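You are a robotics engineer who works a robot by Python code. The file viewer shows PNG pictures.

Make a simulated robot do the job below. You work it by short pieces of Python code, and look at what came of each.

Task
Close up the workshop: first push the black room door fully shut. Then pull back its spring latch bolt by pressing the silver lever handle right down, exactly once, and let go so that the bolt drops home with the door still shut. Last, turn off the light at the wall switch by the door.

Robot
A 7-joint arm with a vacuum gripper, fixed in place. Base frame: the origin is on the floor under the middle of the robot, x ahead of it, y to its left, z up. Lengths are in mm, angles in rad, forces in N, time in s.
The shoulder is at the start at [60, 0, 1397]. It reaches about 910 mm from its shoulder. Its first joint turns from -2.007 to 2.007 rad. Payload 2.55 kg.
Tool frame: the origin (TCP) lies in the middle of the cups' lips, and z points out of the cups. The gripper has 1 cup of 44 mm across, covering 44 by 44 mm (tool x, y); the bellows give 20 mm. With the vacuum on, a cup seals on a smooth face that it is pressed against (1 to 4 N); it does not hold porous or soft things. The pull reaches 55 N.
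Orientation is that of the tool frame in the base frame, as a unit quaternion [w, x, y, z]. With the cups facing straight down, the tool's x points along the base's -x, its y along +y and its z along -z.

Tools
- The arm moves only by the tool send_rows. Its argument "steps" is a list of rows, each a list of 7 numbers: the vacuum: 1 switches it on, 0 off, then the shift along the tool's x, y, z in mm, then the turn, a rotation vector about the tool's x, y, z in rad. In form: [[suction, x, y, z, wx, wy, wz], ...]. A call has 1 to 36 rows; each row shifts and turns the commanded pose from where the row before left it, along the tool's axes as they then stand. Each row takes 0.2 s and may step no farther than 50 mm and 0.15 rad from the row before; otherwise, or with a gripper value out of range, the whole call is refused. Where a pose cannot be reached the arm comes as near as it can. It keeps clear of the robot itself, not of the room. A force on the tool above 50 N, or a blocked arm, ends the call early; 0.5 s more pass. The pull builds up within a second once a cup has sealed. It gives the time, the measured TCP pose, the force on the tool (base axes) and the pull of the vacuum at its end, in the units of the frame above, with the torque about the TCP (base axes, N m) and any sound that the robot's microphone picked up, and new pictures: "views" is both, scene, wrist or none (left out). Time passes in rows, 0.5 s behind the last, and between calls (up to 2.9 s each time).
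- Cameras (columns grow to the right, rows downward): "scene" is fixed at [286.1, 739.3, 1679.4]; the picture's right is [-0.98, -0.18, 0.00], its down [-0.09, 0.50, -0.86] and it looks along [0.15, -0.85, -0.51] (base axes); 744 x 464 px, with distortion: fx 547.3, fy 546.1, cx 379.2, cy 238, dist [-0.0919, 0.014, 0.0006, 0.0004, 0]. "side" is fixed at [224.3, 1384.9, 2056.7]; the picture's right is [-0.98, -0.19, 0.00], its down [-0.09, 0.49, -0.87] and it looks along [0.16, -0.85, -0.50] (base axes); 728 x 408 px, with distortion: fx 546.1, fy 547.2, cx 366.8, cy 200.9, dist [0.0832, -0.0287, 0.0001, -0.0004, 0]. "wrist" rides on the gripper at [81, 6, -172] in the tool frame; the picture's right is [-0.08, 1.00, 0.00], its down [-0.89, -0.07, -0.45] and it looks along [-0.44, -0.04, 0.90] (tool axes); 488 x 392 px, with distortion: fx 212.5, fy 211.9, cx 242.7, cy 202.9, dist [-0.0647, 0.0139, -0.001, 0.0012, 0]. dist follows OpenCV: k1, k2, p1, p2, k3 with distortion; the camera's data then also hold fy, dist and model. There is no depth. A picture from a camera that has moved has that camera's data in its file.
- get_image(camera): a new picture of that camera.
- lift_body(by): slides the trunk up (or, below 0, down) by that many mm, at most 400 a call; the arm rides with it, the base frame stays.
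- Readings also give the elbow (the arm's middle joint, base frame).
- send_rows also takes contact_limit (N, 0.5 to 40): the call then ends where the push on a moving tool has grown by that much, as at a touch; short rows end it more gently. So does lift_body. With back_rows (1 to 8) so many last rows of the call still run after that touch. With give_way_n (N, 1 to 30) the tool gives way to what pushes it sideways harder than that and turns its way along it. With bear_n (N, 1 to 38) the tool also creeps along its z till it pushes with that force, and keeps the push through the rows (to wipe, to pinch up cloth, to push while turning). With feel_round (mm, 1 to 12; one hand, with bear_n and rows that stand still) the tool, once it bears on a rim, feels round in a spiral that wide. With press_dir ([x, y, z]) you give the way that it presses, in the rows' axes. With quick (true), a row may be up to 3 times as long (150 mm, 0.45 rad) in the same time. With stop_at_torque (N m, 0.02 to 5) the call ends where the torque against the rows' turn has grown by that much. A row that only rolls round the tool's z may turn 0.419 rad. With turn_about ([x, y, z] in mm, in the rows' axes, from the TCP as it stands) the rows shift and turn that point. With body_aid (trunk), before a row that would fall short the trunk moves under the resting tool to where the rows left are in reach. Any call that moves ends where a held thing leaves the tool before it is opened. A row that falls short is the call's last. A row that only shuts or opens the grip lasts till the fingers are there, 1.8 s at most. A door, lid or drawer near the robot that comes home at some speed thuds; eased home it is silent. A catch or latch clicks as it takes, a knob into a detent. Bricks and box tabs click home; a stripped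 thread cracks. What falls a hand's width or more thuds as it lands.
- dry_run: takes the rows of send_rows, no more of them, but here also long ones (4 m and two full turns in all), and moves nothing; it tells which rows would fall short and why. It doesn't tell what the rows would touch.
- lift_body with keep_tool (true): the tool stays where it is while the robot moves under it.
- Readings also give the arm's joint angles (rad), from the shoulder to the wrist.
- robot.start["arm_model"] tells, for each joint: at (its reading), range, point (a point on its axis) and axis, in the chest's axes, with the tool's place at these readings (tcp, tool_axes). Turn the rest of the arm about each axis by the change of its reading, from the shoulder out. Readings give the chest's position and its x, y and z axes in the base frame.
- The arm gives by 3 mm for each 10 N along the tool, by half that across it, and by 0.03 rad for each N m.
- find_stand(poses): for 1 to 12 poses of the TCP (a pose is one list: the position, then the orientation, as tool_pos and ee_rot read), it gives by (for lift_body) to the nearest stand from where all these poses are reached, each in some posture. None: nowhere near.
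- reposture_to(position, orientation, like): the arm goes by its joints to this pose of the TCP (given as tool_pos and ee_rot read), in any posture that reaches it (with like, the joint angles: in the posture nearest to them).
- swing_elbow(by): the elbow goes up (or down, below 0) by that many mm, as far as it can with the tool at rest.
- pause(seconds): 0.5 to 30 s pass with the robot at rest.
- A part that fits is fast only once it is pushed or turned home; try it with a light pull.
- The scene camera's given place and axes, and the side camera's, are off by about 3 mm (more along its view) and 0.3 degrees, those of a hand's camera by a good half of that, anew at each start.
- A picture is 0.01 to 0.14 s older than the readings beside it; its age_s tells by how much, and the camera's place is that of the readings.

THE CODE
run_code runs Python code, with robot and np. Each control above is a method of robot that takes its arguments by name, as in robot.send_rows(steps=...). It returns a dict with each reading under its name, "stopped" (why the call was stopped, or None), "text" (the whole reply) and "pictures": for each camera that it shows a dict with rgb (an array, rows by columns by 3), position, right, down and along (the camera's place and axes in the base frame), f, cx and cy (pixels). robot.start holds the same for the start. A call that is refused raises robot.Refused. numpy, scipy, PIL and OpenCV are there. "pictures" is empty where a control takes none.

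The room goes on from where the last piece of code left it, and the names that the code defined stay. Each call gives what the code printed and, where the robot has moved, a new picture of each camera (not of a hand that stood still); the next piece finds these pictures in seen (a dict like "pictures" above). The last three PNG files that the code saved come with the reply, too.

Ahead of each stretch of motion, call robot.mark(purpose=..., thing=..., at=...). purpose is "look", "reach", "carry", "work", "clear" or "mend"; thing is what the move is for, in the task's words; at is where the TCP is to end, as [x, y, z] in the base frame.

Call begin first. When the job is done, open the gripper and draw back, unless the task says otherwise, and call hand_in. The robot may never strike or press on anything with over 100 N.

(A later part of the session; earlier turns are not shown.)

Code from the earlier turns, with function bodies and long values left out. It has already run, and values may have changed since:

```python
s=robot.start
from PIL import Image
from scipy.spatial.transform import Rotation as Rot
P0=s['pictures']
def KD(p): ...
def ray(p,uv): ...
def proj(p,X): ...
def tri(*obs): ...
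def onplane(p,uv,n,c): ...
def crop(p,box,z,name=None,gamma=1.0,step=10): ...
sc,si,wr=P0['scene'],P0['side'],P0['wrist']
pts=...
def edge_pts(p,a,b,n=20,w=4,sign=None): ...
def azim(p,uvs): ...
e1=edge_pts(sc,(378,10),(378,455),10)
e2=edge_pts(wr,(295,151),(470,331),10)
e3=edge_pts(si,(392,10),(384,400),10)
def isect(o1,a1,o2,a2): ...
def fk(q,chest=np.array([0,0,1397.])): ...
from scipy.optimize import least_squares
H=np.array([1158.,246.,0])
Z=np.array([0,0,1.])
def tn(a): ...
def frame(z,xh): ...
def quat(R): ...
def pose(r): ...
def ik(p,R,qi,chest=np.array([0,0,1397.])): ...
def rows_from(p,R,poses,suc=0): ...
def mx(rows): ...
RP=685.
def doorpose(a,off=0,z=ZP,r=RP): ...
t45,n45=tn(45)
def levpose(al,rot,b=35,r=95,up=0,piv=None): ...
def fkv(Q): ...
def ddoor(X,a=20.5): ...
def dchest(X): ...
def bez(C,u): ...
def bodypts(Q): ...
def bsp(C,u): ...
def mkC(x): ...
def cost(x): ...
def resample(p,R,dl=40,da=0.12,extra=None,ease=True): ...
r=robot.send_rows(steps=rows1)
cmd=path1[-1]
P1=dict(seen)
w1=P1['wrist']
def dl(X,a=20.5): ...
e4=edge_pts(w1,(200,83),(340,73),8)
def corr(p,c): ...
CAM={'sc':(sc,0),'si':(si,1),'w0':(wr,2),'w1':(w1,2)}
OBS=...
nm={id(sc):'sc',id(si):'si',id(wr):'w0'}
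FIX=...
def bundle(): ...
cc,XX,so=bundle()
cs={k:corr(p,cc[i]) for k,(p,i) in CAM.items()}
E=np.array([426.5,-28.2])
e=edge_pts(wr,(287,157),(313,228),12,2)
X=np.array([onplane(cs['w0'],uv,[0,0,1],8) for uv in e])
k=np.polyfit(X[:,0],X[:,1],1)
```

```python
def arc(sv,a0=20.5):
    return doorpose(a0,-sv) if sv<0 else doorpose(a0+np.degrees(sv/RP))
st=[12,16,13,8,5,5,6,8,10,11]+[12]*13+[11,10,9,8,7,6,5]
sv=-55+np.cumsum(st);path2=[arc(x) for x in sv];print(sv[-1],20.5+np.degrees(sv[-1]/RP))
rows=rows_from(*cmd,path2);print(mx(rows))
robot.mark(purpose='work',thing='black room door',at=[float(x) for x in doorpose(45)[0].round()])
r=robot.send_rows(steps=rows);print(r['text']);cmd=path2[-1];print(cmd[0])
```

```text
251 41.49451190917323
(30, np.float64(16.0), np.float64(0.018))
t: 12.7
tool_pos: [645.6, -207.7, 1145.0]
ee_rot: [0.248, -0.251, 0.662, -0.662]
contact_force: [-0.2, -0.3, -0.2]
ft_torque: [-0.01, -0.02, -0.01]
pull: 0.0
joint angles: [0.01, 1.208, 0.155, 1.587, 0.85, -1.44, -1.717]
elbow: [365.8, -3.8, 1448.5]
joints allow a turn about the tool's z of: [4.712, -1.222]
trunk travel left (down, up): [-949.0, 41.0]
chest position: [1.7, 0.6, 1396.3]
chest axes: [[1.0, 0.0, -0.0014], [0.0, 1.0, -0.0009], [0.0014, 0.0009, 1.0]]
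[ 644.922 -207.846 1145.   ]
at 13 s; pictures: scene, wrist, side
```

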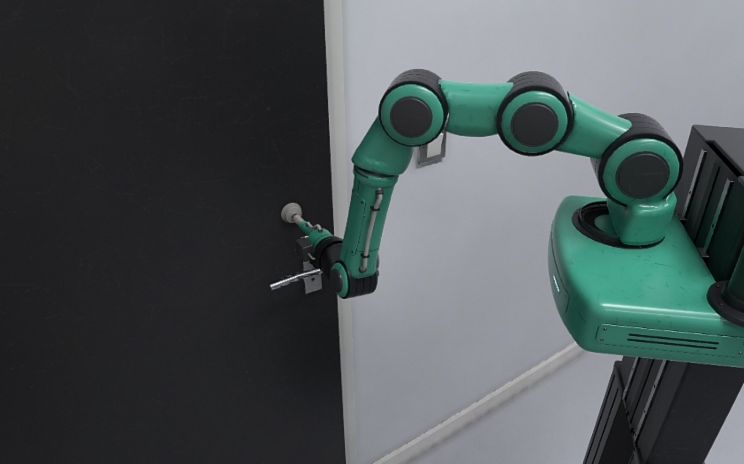

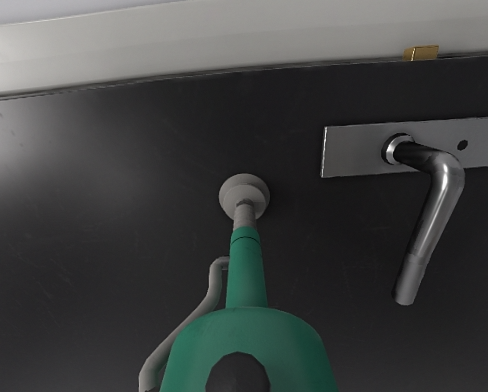

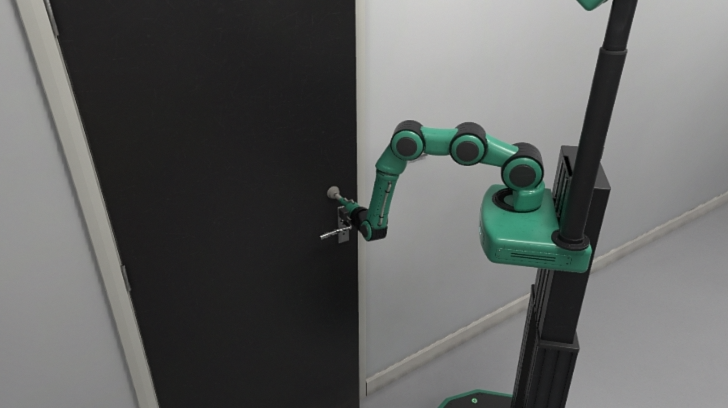

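```python
P2=dict(seen)
st=[4,5,5,4,4,4]+[3]*18
sv2=251+np.cumsum(st);path3=[arc(x) for x in sv2]
rows=rows_from(*cmd,path3)
robot.mark(purpose='work',thing='black room door',at=[float(x) for x in doorpose(45.5)[0].round()])
r=robot.send_rows(steps=rows,contact_limit=22);print(r['text']);print(dl(np.array(r['tool_pos']),45))
```

```text
t: 17.3
tool_pos: [681.5, -245.3, 1144.6]
ee_rot: [0.278, -0.284, 0.65, -0.648]
contact_force: [-5.9, 4.0, 2.7]
ft_torque: [0.09, 0.04, -0.01]
pull: 0.0
joint angles: [0.141, 1.246, 0.133, 1.497, 0.628, -1.349, -1.728]
elbow: [366.5, -40.8, 1442.6]
joints allow a turn about the tool's z of: [4.712, -1.222]
trunk travel left (down, up): [-949.0, 41.0]
chest position: [-1.0, 2.7, 1396.5]
chest axes: [[1.0, -0.0007, 0.0], [0.0007, 1.0, -0.0018], [0.0, 0.0018, 1.0]]
stopped in row 21: the force on the tool changed by as much as was asked; the commanded pose now lies on the row's line, as far along as the tool got
[-684.3  -10.5 1144.6]
at 17 s; pictures: scene, wrist, side
```

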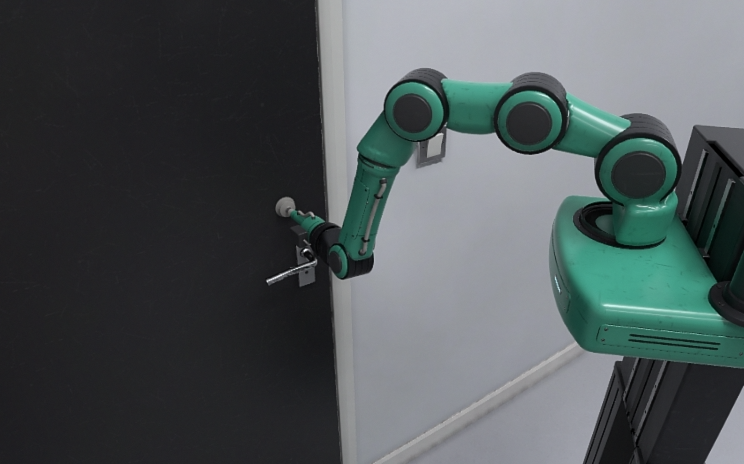

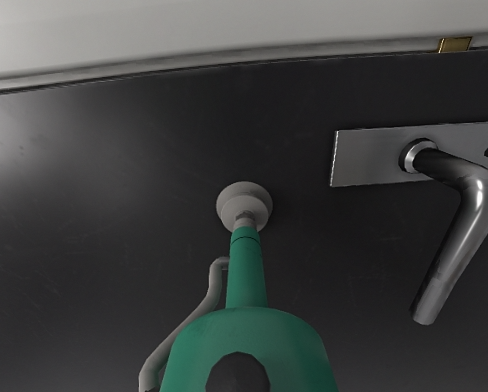

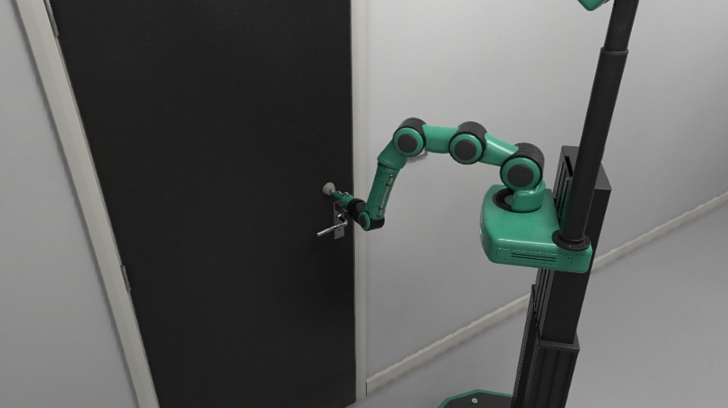

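```python
P3=dict(seen);r3=r
crop(P3['wrist'],(380,5,488,85),10,'a.png',0.7,10);crop(P2['wrist'],(360,10,468,90),10,'b.png',0.7,10);crop(P3['scene'],(250,170,380,330),6,'c.png',0.7,10)
def plate_fit(p,uvs):
    p=corr(p,cc[2]);loc=[dl(XX['TL']),dl(XX['TR']),dl(XX['key'])]
    def f(x):
        t,n=tn(x[0]);return np.concatenate([proj(p,H+(l[0]+x[1])*t+l[1]*n+(l[2]+x[2])*Z)[0]-uv for l,uv in zip(loc,uvs)])
    o=least_squares(f,[44,0,0]);return o.x,o.fun
print(plate_fit(P2['wrist'],[(321.5,177),(325,126.5),(462.5,145.5)]))
print(plate_fit(P3['wrist'],[(331.5,186),(336,130.5)]))
```

```text
(array([41.289, -1.919,  1.756]), array([-0.288,  0.982,  0.515, -0.244, -0.278, -0.707]))
(array([44.419,  0.152, -2.728]), array([-1.305, -0.306,  1.156,  0.245]))
at 17 s; pictures: a.png, b.png, c.png
```

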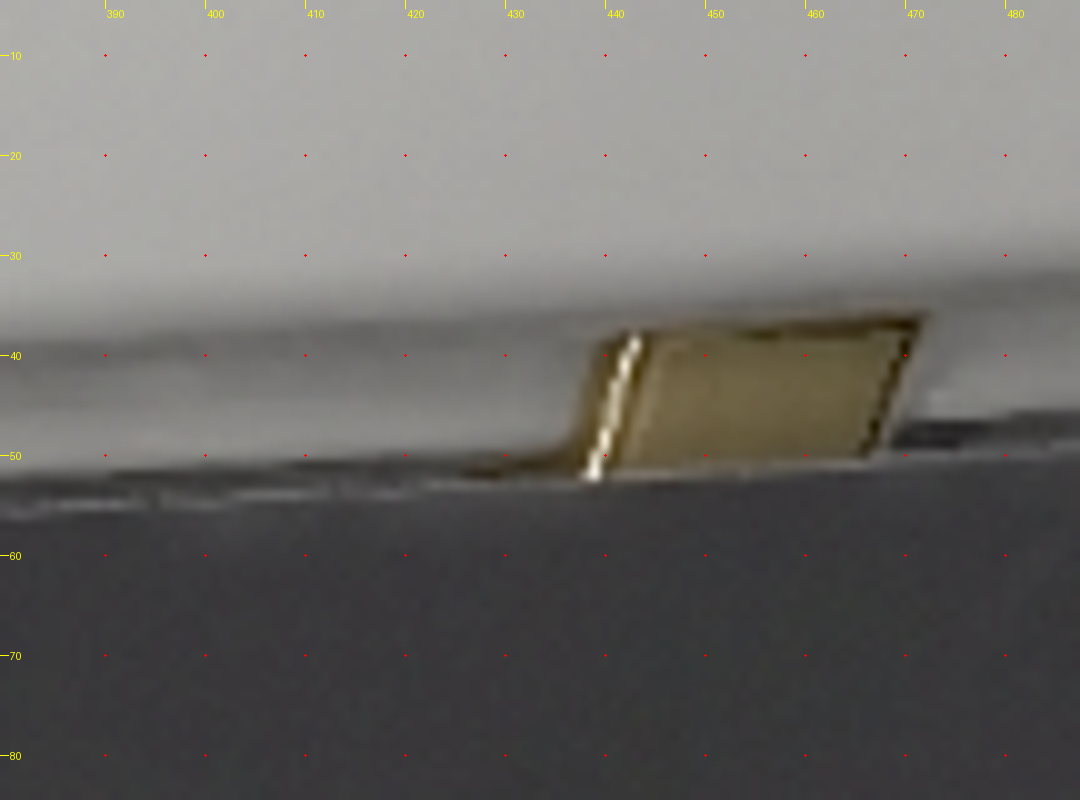

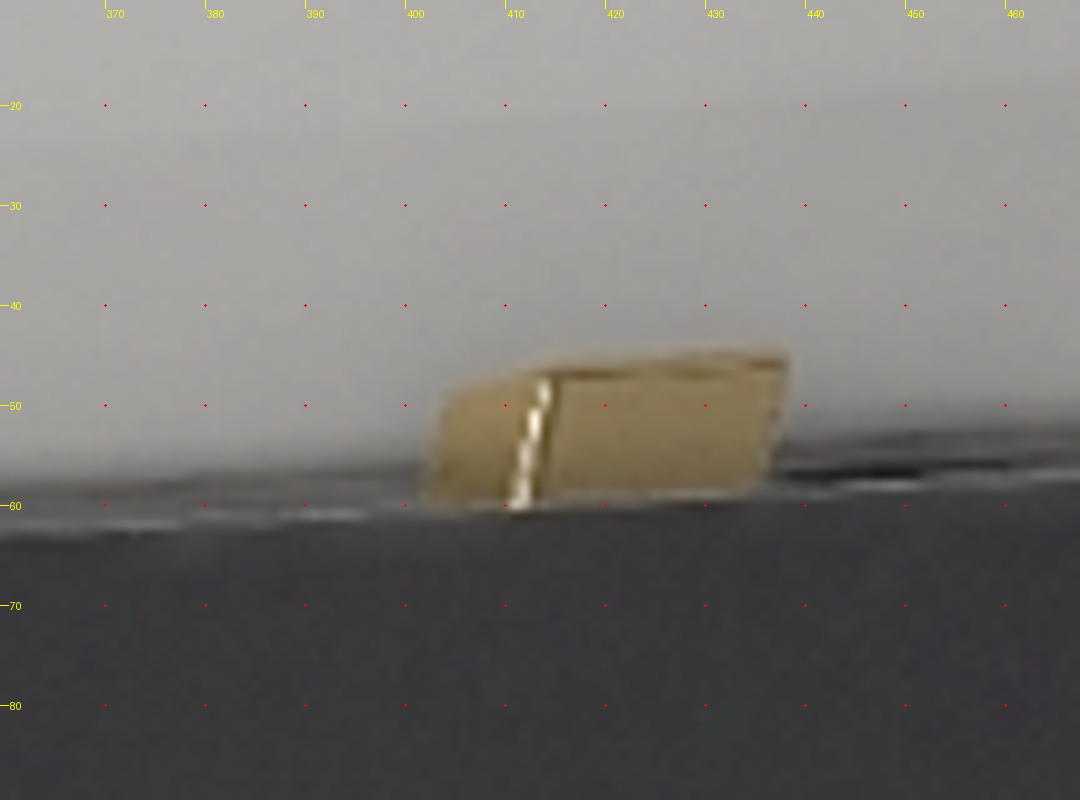

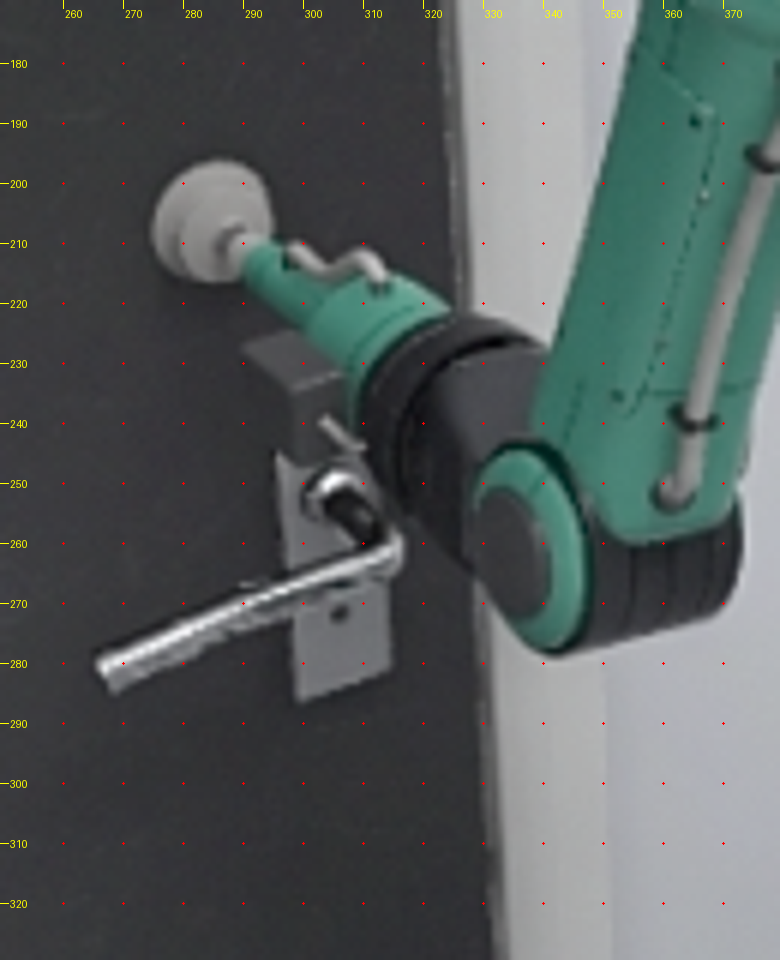

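```python
crop(P3['side'],(330,365,400,408),14,'a.png',0.7,10);crop(P3['scene'],(260,235,340,300),14,'b.png',0.7,5)
a=crop(P0['side'],(100,240,150,310),10,None,0.6,10);b=crop(P3['side'],(100,240,150,310),10,None,0.6,10)
c=crop(P0['side'],(20,0,70,50),10,None,0.6,10);d=crop(P3['side'],(20,0,70,50),10,None,0.6,10)
im=Image.new('RGB',(1000,1200));im.paste(a,(0,0));im.paste(b,(500,0));im.paste(c,(0,700));im.paste(d,(500,700));im.save('c.png')
```

```text
at 17 s; pictures: a.png, b.png, c.png
```

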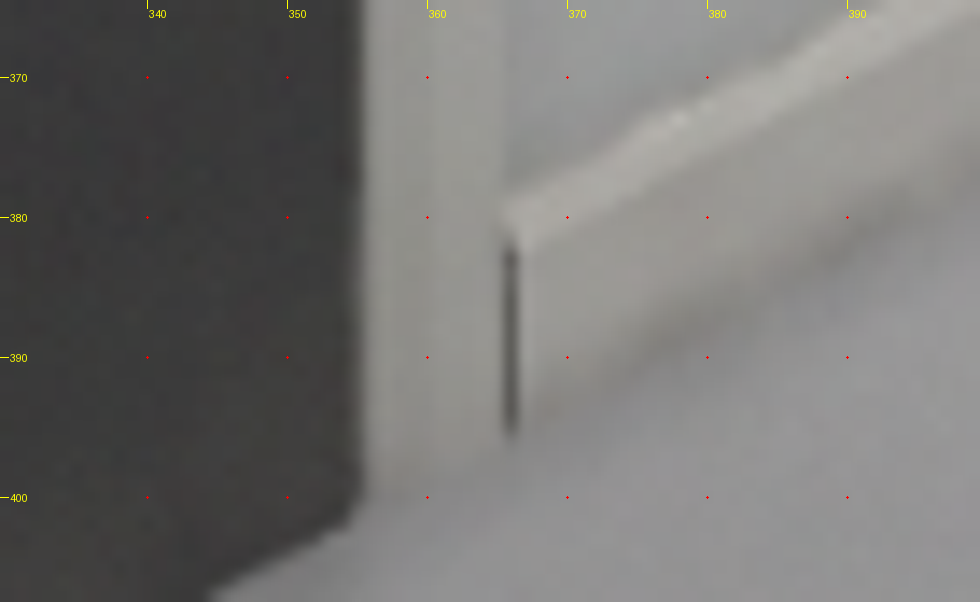

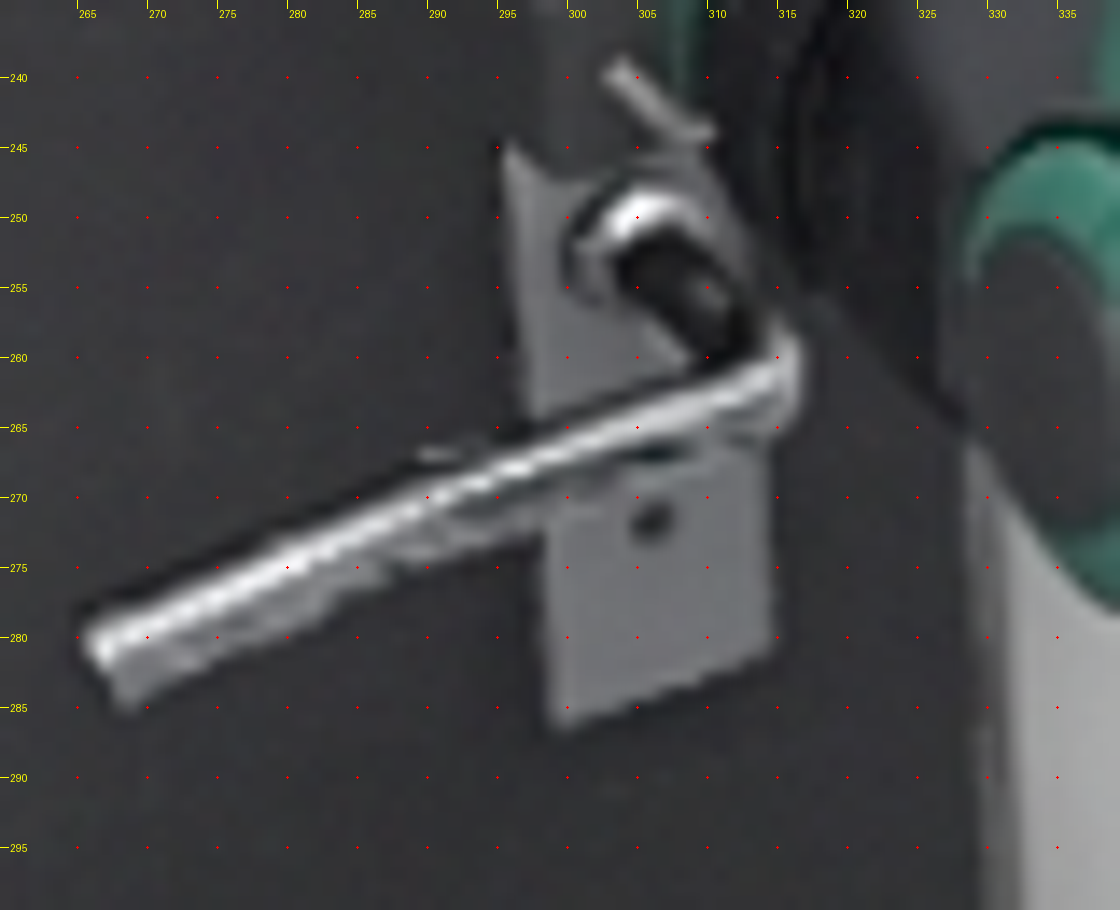

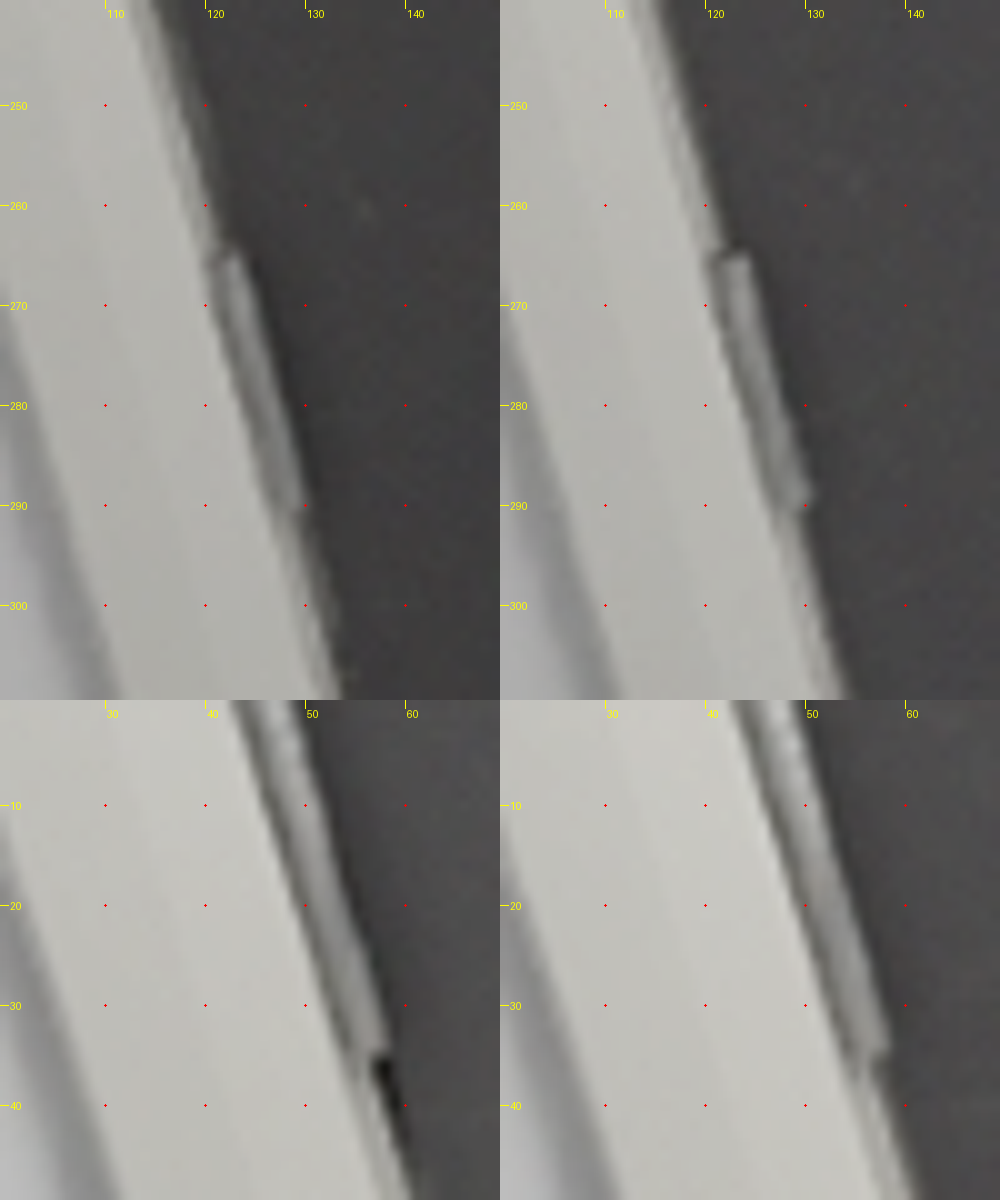

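```python
def dw(l,a):
    t,n=tn(a);return H+l[0]*t+l[1]*n+l[2]*Z
w2=corr(P2['wrist'],cc[2]);w3=corr(P3['wrist'],cc[2])
for w,a in[(cs['w1'],20.5),(w2,41.29),(w3,44.3)]:
    print(a,proj(w,dw(dl(XX['bolt']),a)), 'strike?',proj(w,dw(dl(XX['bolt'])+[0,0,11],44.3)))
for k,uv in{'BL':(298.7,286.8),'BR':(314.8,281),'key':(306,271.8),'tip':(266.5,281.7)}.items():
    X=onplane(cs['sc'],uv,Z,XX[k][2]);m=(X+XX[k])/2;d=X-XX[k]
    ang=np.degrees(np.arctan2(d[0],-d[1]))
    Hh=isect(m,ang,cs['si']['position'],azim(cs['si'],[(122.3,265),(128.7,290),(56,35),(48,5)]).mean())
    da=np.degrees(np.arctan2(*(Hh-X[:2])[::-1])-np.arctan2(*(Hh-XX[k][:2])[::-1]))
    print(k,X,X@n45,'hinge',Hh,Hh@n45[:2],'turned',da)
for uv,z in[((345,406.6),8),((354,402),8),((357,400),0),((365,396.5),0),((380,389.5),0)]:print(uv,onplane(cs['si'],uv,Z,z)@n45)
# vertical edges: door edge, casing inner edge, casing outer edge
crop(P3['wrist'],(0,0,244,120),5,'a.png',0.8,10);crop(P2['wrist'],(0,0,244,120),5,'b.png',0.8,10);crop(P3['scene'],(315,380,375,464),12,'c.png',0.8,5)
```

```text
20.5 [[381.544  58.738]] strike? [[296.269 115.517]]
41.29 [[428.332  47.205]] strike? [[380.909  60.17 ]]
44.3 [[450.534  37.668]] strike? [[434.043  38.689]]
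BL [ 654.971 -239.909  928.078] -632.7758040655775 hinge [1159.649  244.229] -647.2996606862173 turned 23.639638302040392
BR [ 624.334 -269.279  928.144] -631.8800057778052 hinge [1161.428  242.056] -650.0942917169752 turned 23.586623697762573
key [ 639.651 -256.01   961.7  ] -633.3273943343435 hinge [1162.5    240.749] -651.7762879684092 turned 23.6098348333168
tip [ 684.087 -130.167 1015.993] -575.7646658362578 hinge [1159.463  244.455] -647.008452814261 turned 22.847506100941946
(345, 406.6) -636.1312971950052
(354, 402) -634.1262930702165
(357, 400) -641.3100651074787
(365, 396.5) -636.7952159832647
(380, 389.5) -630.3071854984211
at 17 s; pictures: a.png, b.png, c.png
```

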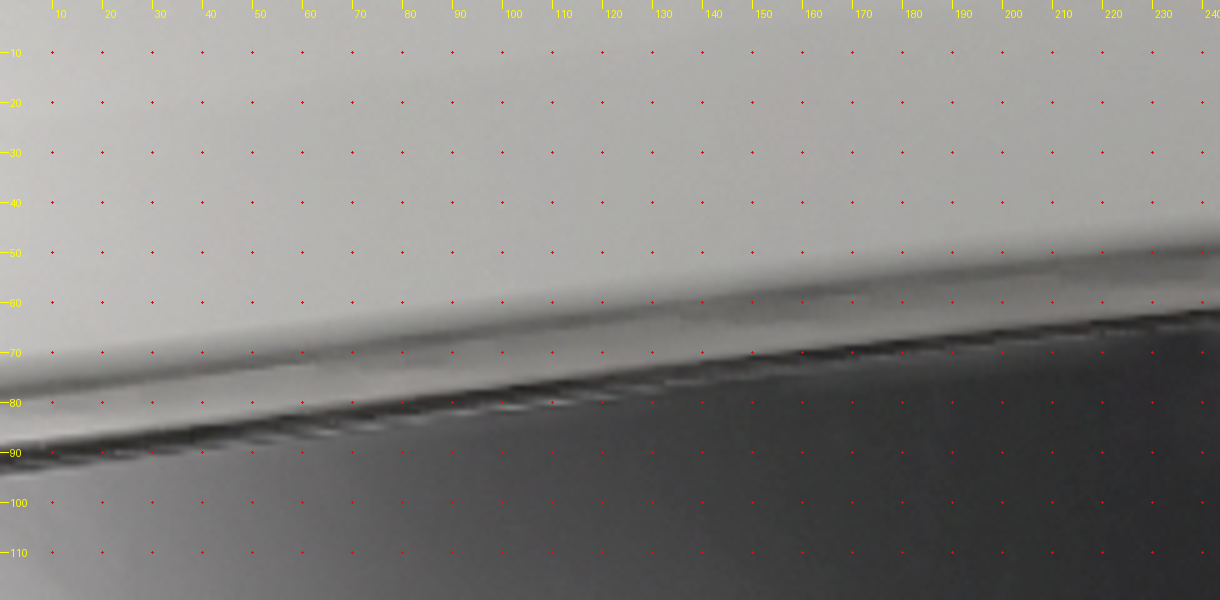

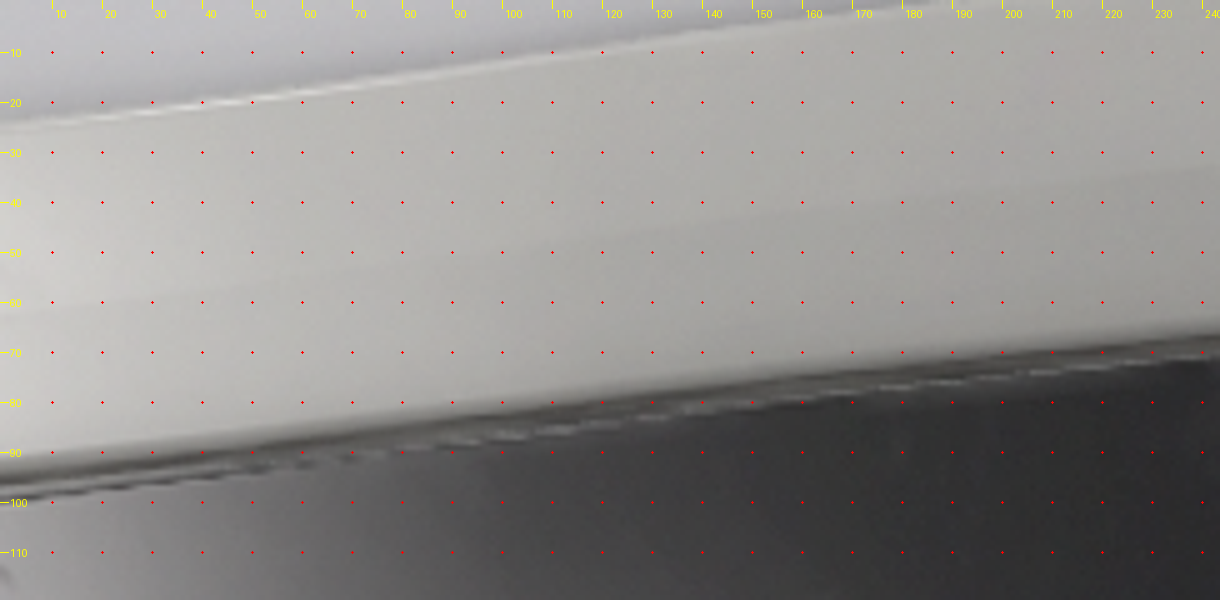

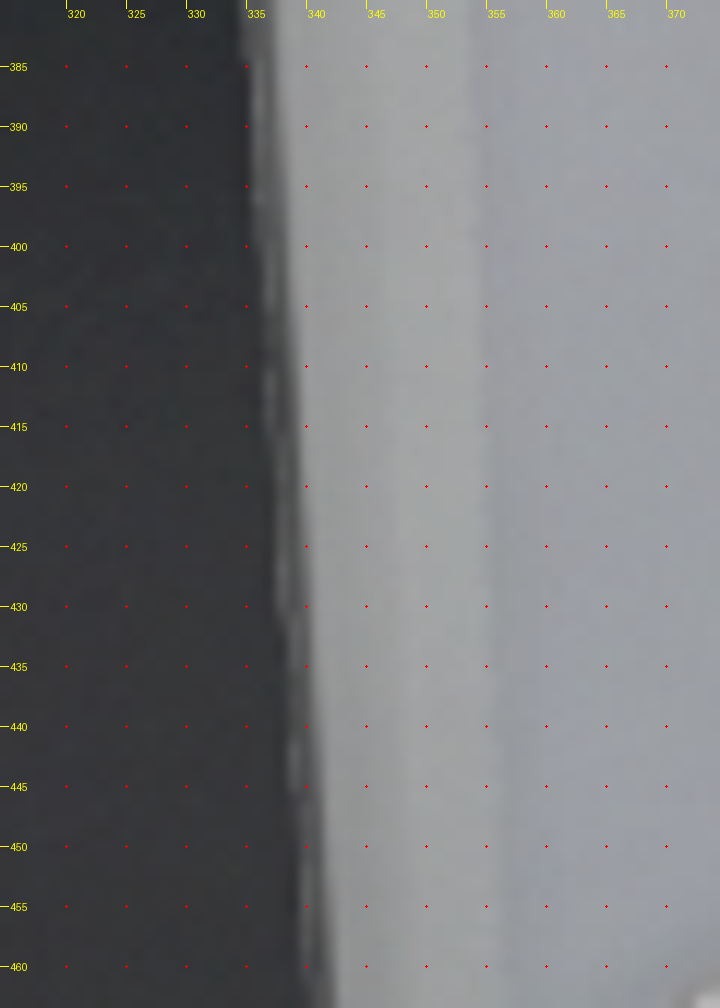

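```python
robot.mark(purpose='work',thing='black room door',at=[float(x) for x in doorpose(47)[0].round()])
r=robot.send_rows(steps=[[0,0,0,1.5,0,0,0]]*28,contact_limit=29);print(r['text']);print(dl(np.array(r['tool_pos']),45))
```

```text
t: 20.7
tool_pos: [684.8, -247.5, 1143.6]
ee_rot: [0.28, -0.286, 0.652, -0.643]
contact_force: [-8.9, 7.3, 4.5]
ft_torque: [0.13, 0.04, 0.01]
pull: 0.0
joint angles: [0.152, 1.244, 0.133, 1.489, 0.616, -1.326, -1.731]
elbow: [367.5, -45.0, 1441.7]
joints allow a turn about the tool's z of: [4.712, -1.222]
trunk travel left (down, up): [-949.0, 41.0]
chest position: [0.7, 3.9, 1396.9]
chest axes: [[1.0, -0.0006, 0.0007], [0.0006, 1.0, -0.0023], [-0.0007, 0.0023, 1.0]]
stopped in row 14: the force on the tool changed by as much as was asked; the commanded pose now lies on the row's line, as far along as the tool got
[-683.6  -14.4 1143.6]
at 21 s; pictures: scene, wrist, side
```

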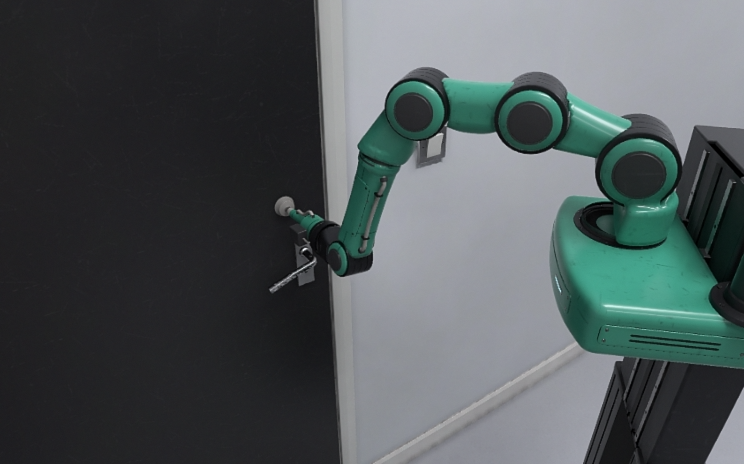

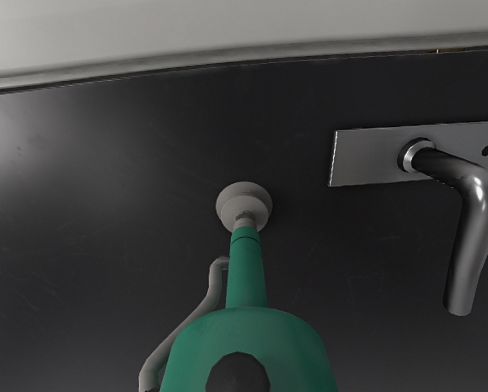

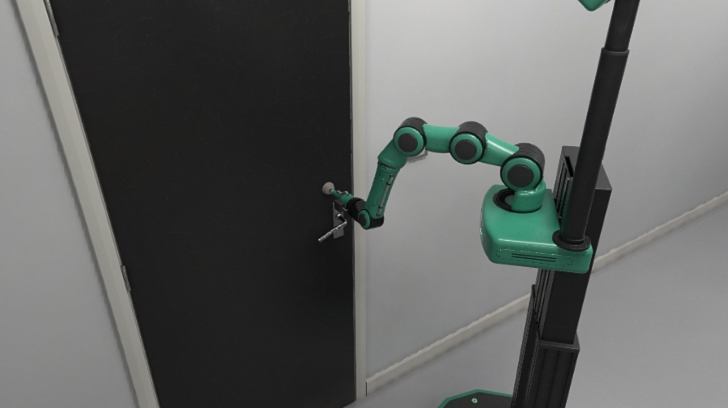

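```python
P4=dict(seen);r4=r
crop(P4['wrist'],(380,5,488,85),10,'a.png',0.7,10);crop(P4['scene'],(260,235,340,300),14,'b.png',0.7,5)
print(plate_fit(P4['wrist'],[(330.5,186),(335.5,130.5)]))
for al in(0,10,15,20,25):
    l=dl(XX['tip']);pv=dl(XX['rose']);L=l[0]-pv[0];print(al,proj(cs['sc'],dw([pv[0]+L*np.cos(np.radians(al)),l[1],l[2]-L*np.sin(np.radians(al))],44.35)))
```

```text
(array([44.81 ,  0.843, -1.466]), array([-0.955, -0.222,  0.846,  0.177]))
0 [[264.547 279.291]]
10 [[266.35  286.802]]
15 [[267.797 290.226]]
20 [[269.585 293.395]]
25 [[271.692 296.288]]
at 21 s; pictures: a.png, b.png
```

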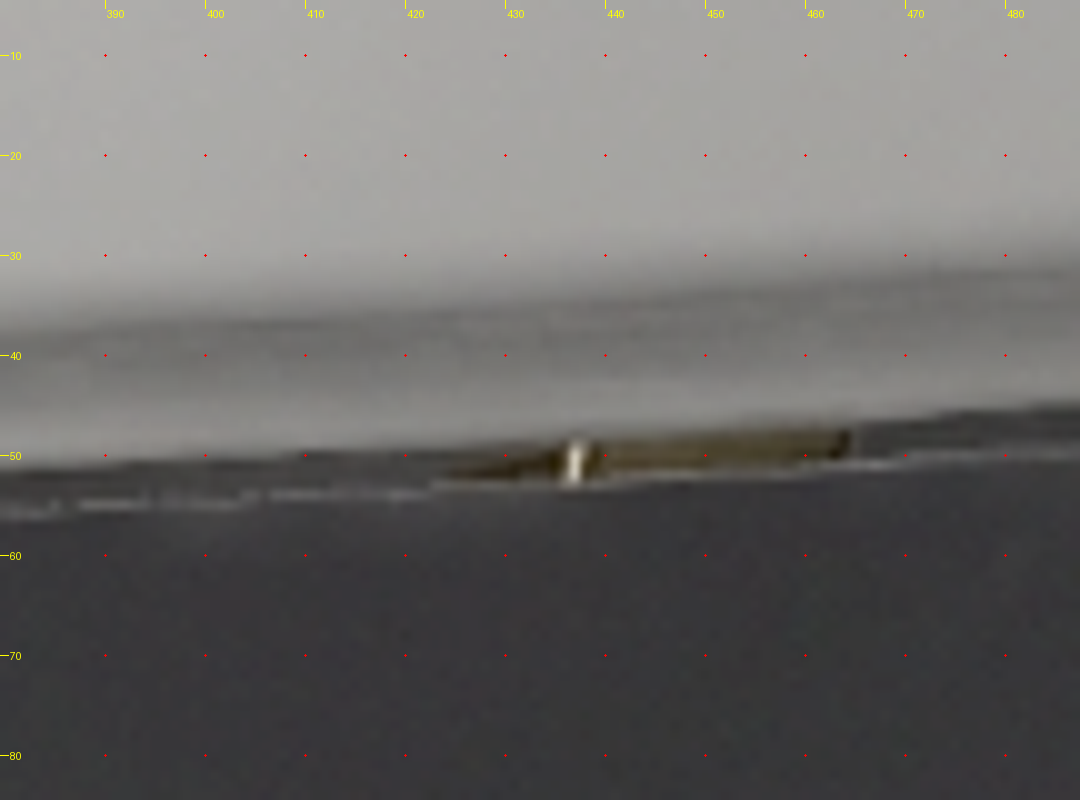

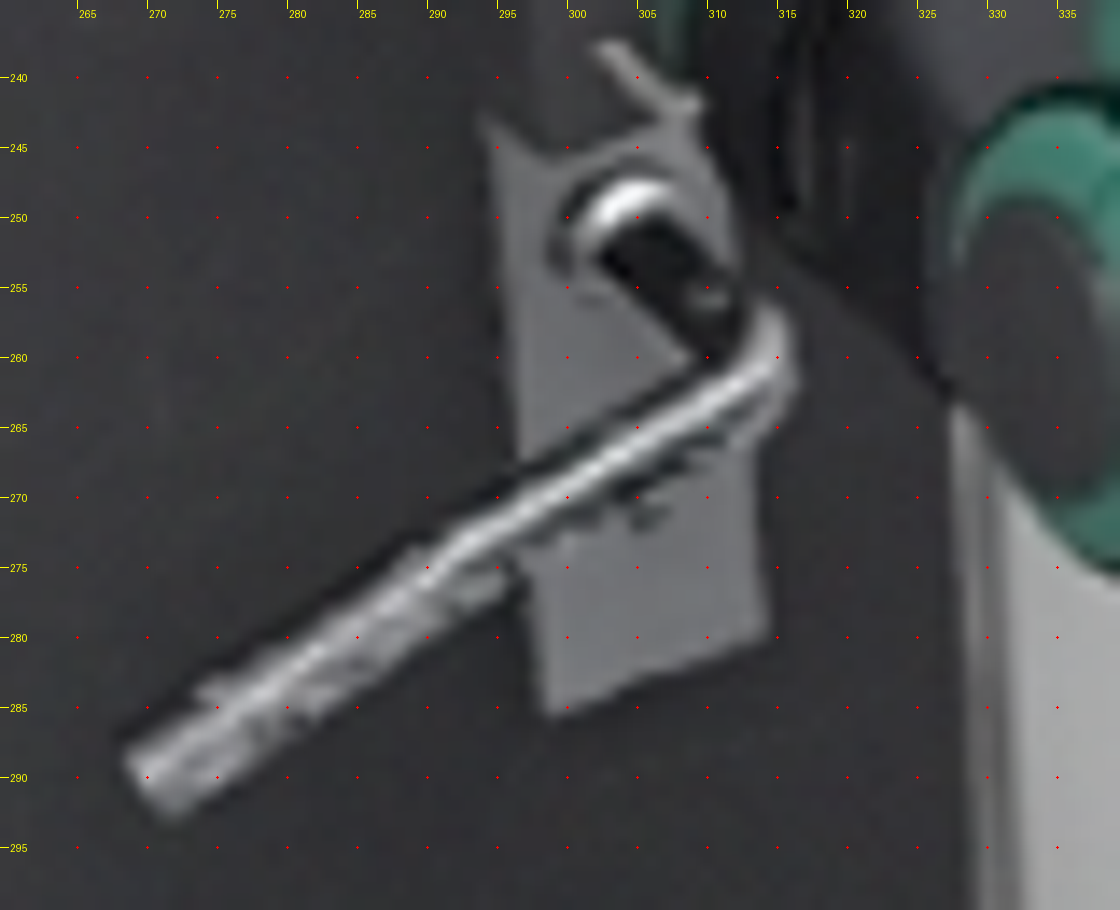

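```python
robot.mark(purpose='work',thing='black room door',at=[float(x) for x in doorpose(47)[0].round()])
r=robot.send_rows(steps=[[0,0,0,1.5,0,0,0]]*24,contact_limit=36);print(r['text']);print(dl(np.array(r['tool_pos']),45))
```

```text
t: 23.9
tool_pos: [692.7, -256.7, 1142.9]
ee_rot: [0.28, -0.286, 0.653, -0.643]
contact_force: [-7.1, 2.9, 2.5]
ft_torque: [0.08, 0.08, 0.07]
pull: 0.0
joint angles: [0.166, 1.258, 0.124, 1.456, 0.606, -1.3, -1.744]
elbow: [366.2, -51.0, 1436.7]
joints allow a turn about the tool's z of: [4.712, -1.222]
trunk travel left (down, up): [-949.0, 41.0]
chest position: [1.3, 1.0, 1397.2]
chest axes: [[1.0, -0.0009, -0.0001], [0.0009, 1.0, -0.0014], [0.0001, 0.0014, 1.0]]
heard: click, thud
stops so far: 1, the hardest at 60 N
stopped in row 14: the force on the tool passed its limit at 60 N (the readings are from after the stop); the commanded pose is now the measured one
[-684.5  -26.4 1142.9]
at 24 s; hardest force stop 60 N; pictures: scene, wrist, side
```

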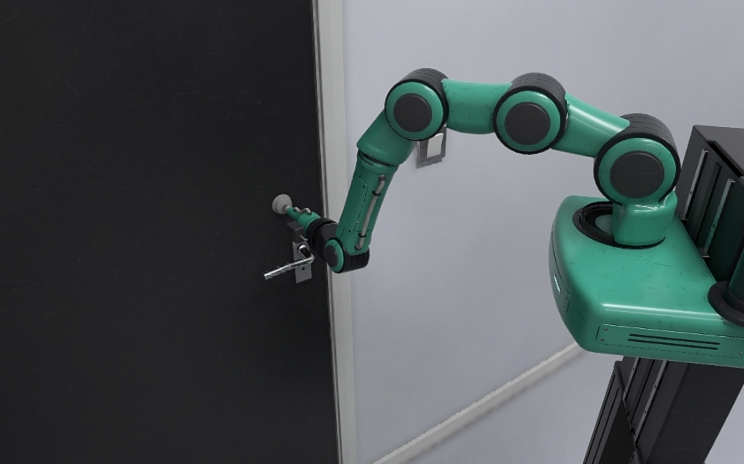

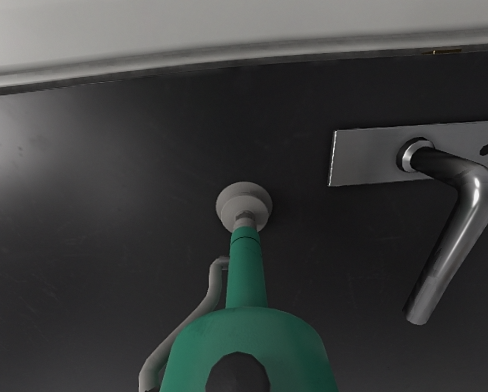

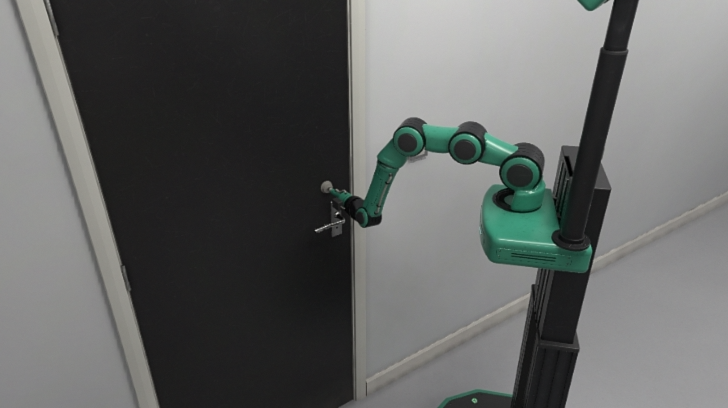

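```python
P5=dict(seen);r5=r;cmd=pose(r)
crop(P5['wrist'],(318,30,488,340),4,'a.png',0.7,10);crop(P5['scene'],(255,230,335,295),14,'b.png',0.7,5);crop(P2['wrist'],(310,100,488,320),5,'c.png',0.7,10)
```

```text
at 24 s; pictures: a.png, b.png, c.png
```

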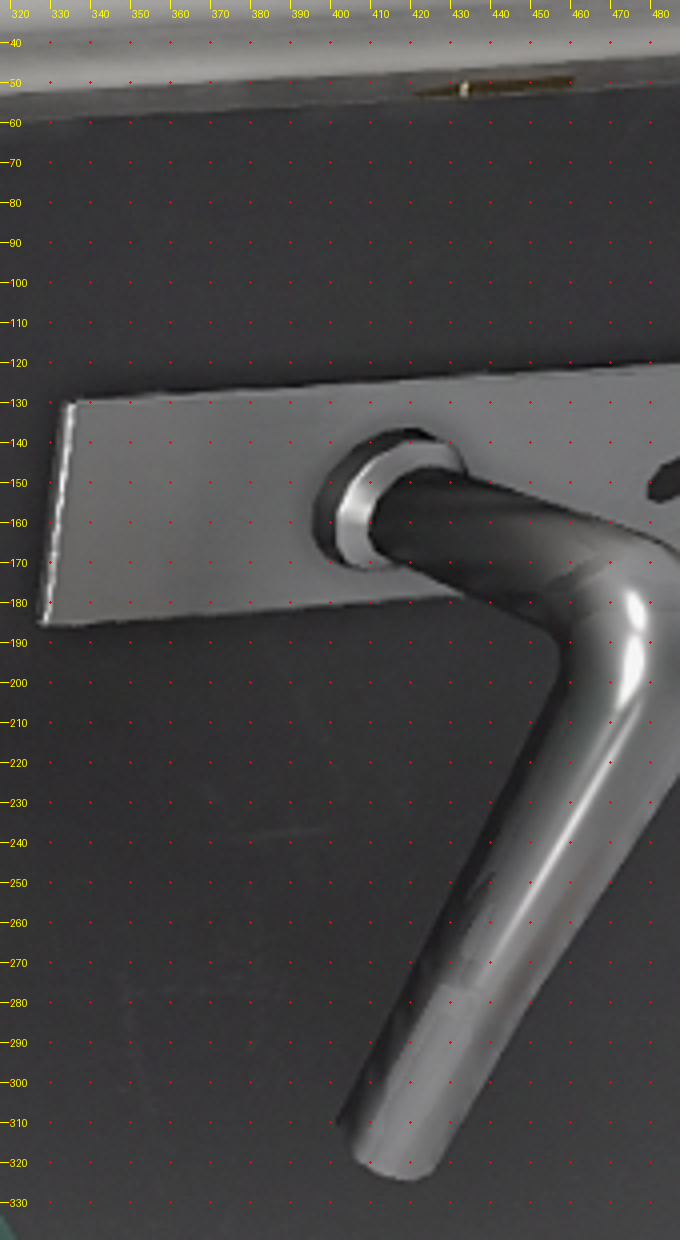

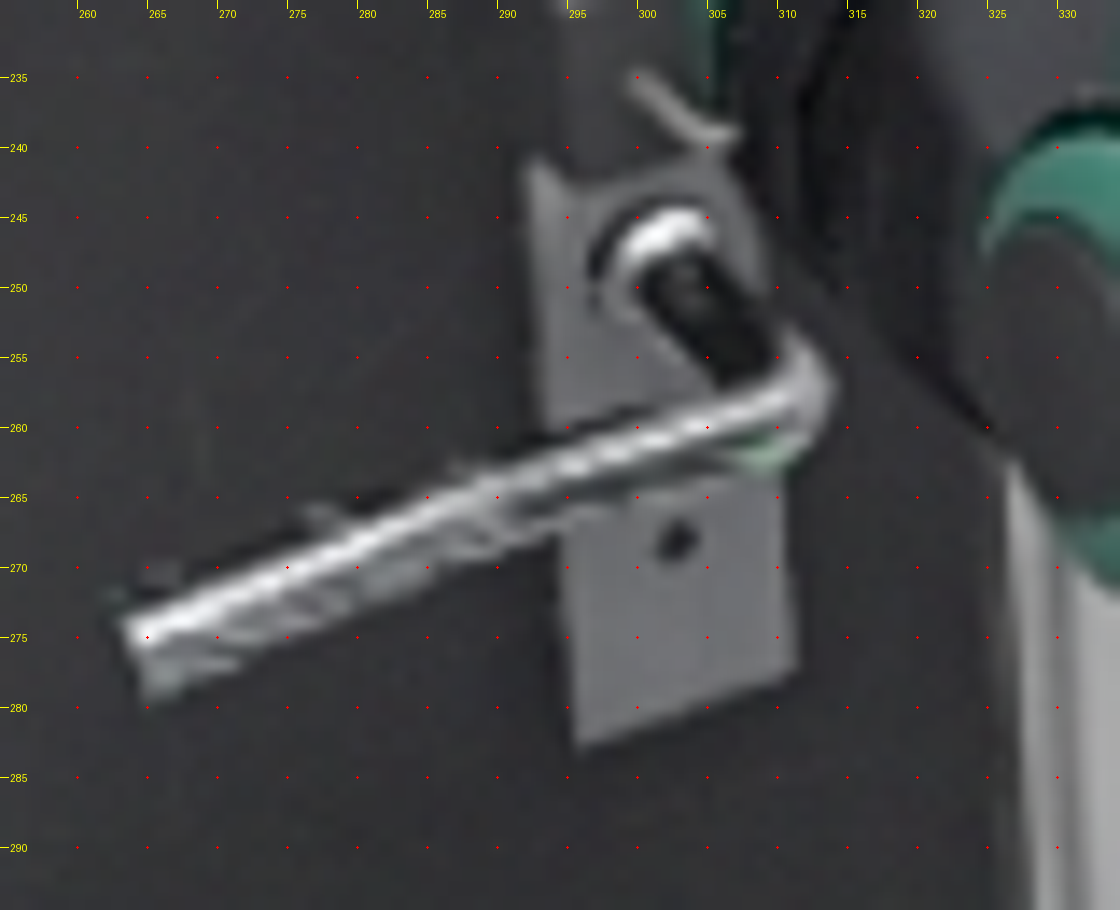

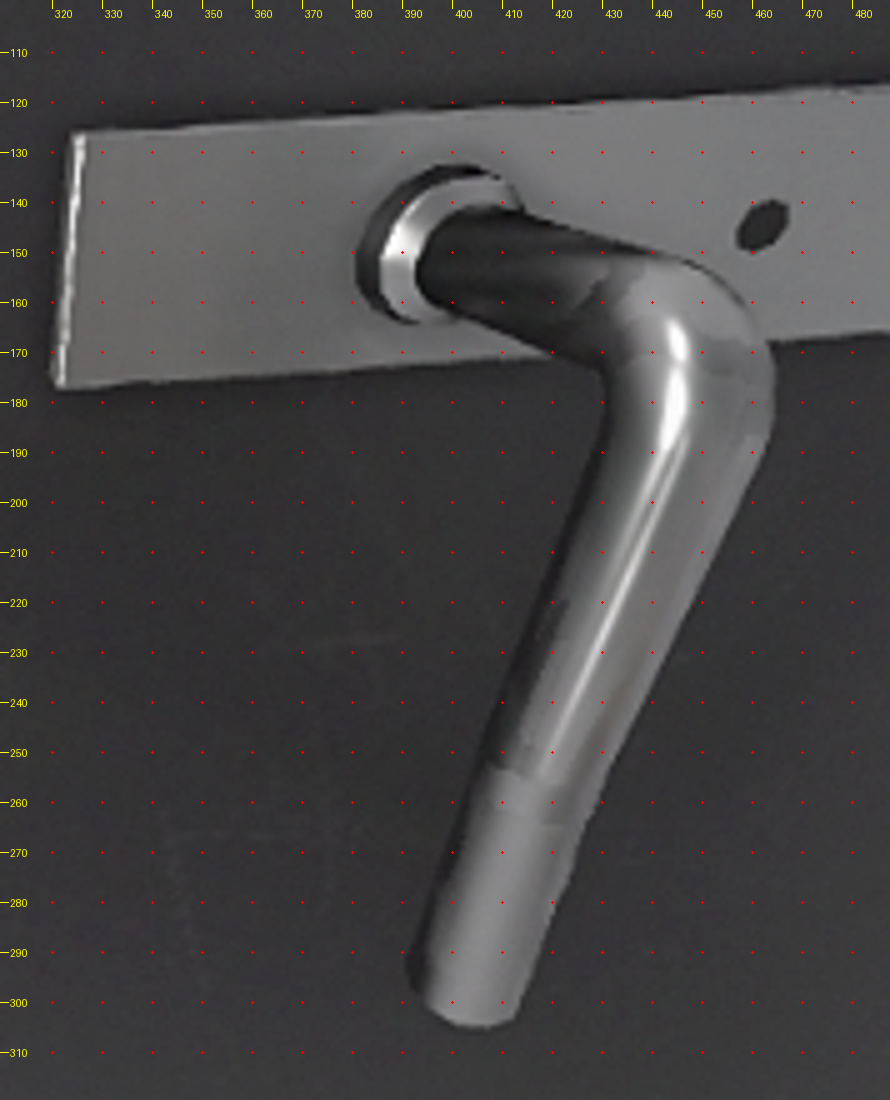

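```python
w5=corr(P5['wrist'],cc[2])
V={'sc':(cs['sc'],0),'si':(cs['si'],0),'w1':(cs['w1'],0),'w2':(w2,1),'w5':(w5,2),'sc5':(cs['sc'],2)}
O={k:{c:uv for c,uv in OBS[k].items()} for k in['TL','TR','BL','BR','tip','kink','rose','key']}
O['TL'].update(w2=(322.5,177.3),w5=(329.5,185.7));O['TR'].update(w2=(326.5,126),w5=(336,129.7))
O['BL'].update(sc5=(295.5,283.2));O['BR'].update(sc5=(311.5,277.2));O['key'].update(sc5=(302.8,268.2),w2=(462,144.7))
O['tip'].update(sc5=(264,276),w2=(402,296.5),w5=(413.5,315));O['tip']['w1']=(367.3,255.5)
O['kink'].update(w2=(417.5,254),w5=(436,271));O['rose'].update(w2=(396.5,148),w5=(413.5,154),sc5=(301.5,248.5))
ks=list(O)
def f(x):
    A=[20.5,x[0],x[1]];du=[0,x[2]*.85,x[2]];L=x[15:].reshape(-1,3);res=[x[3:15]/np.array([.7,.7,.7,.003,.003,.003]*2),[x[2]/3]]
    cams=dict(V);cams['w2']=(corr(w2,x[3:9]),1);cams['w5']=(corr(w5,x[9:15]),2)
    for k,l in zip(ks,L):
        for c,uv in O[k].items():
            p,i=cams[c];sg=(1.5 if k in('tip','kink') and c[0]=='w' else .5)
            res.append((proj(p,dw(l+[du[i],0,0],A[i]))[0]-uv)/sg)
    return np.concatenate(res)
o=least_squares(f,np.r_[41.3,45.3,0,np.zeros(12),np.array([dl(XX[k]) for k in ks]).ravel()],loss='soft_l1')
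print(o.cost,o.x[:15]);LV={}
for k,l in zip(ks,o.x[15:].reshape(-1,3)):
    LV[k]=dw(l+[o.x[2],0,0],o.x[1]);print(k,l.round(1),LV[k].round(1),dl(LV[k],45))
```

```text
8.196088250479827 [41.505 45.503 -1.681  0.076  0.158  0.084 -0.     0.     0.    -0.113 -0.696 -0.572  0.001  0.001 -0.001]
TL [-698.4    2.  1077.3] [ 665.9 -251.9 1077.3] [-700.    -4.1 1077.3]
TR [-739.6    2.1 1077.4] [ 636.9 -281.3 1077.4] [-741.3   -4.4 1077.4]
BL [-698.3    0.6  927. ] [ 667.  -252.8  927. ] [-699.9   -5.5  927. ]
BR [-739.8    4.1  930.6] [ 635.4 -280.   930.6] [-741.5   -2.4  930.6]
tip [-602.6   50.3 1015.2] [ 698.6 -149.8 1015.2] [-604.7   45.  1015.2]
kink [-657.6   57.1 1024. ] [ 655.1 -184.2 1024. ] [-659.8   51.4 1024. ]
rose [-719.3    3.2 1018.3] [ 650.4 -266.  1018.3] [-721.    -3.1 1018.3]
key [-719.2    3.8  964. ] [ 650.  -265.5  964. ] [-720.9   -2.5  964. ]
at 24 s; pictures: none, as the robot has not moved
```

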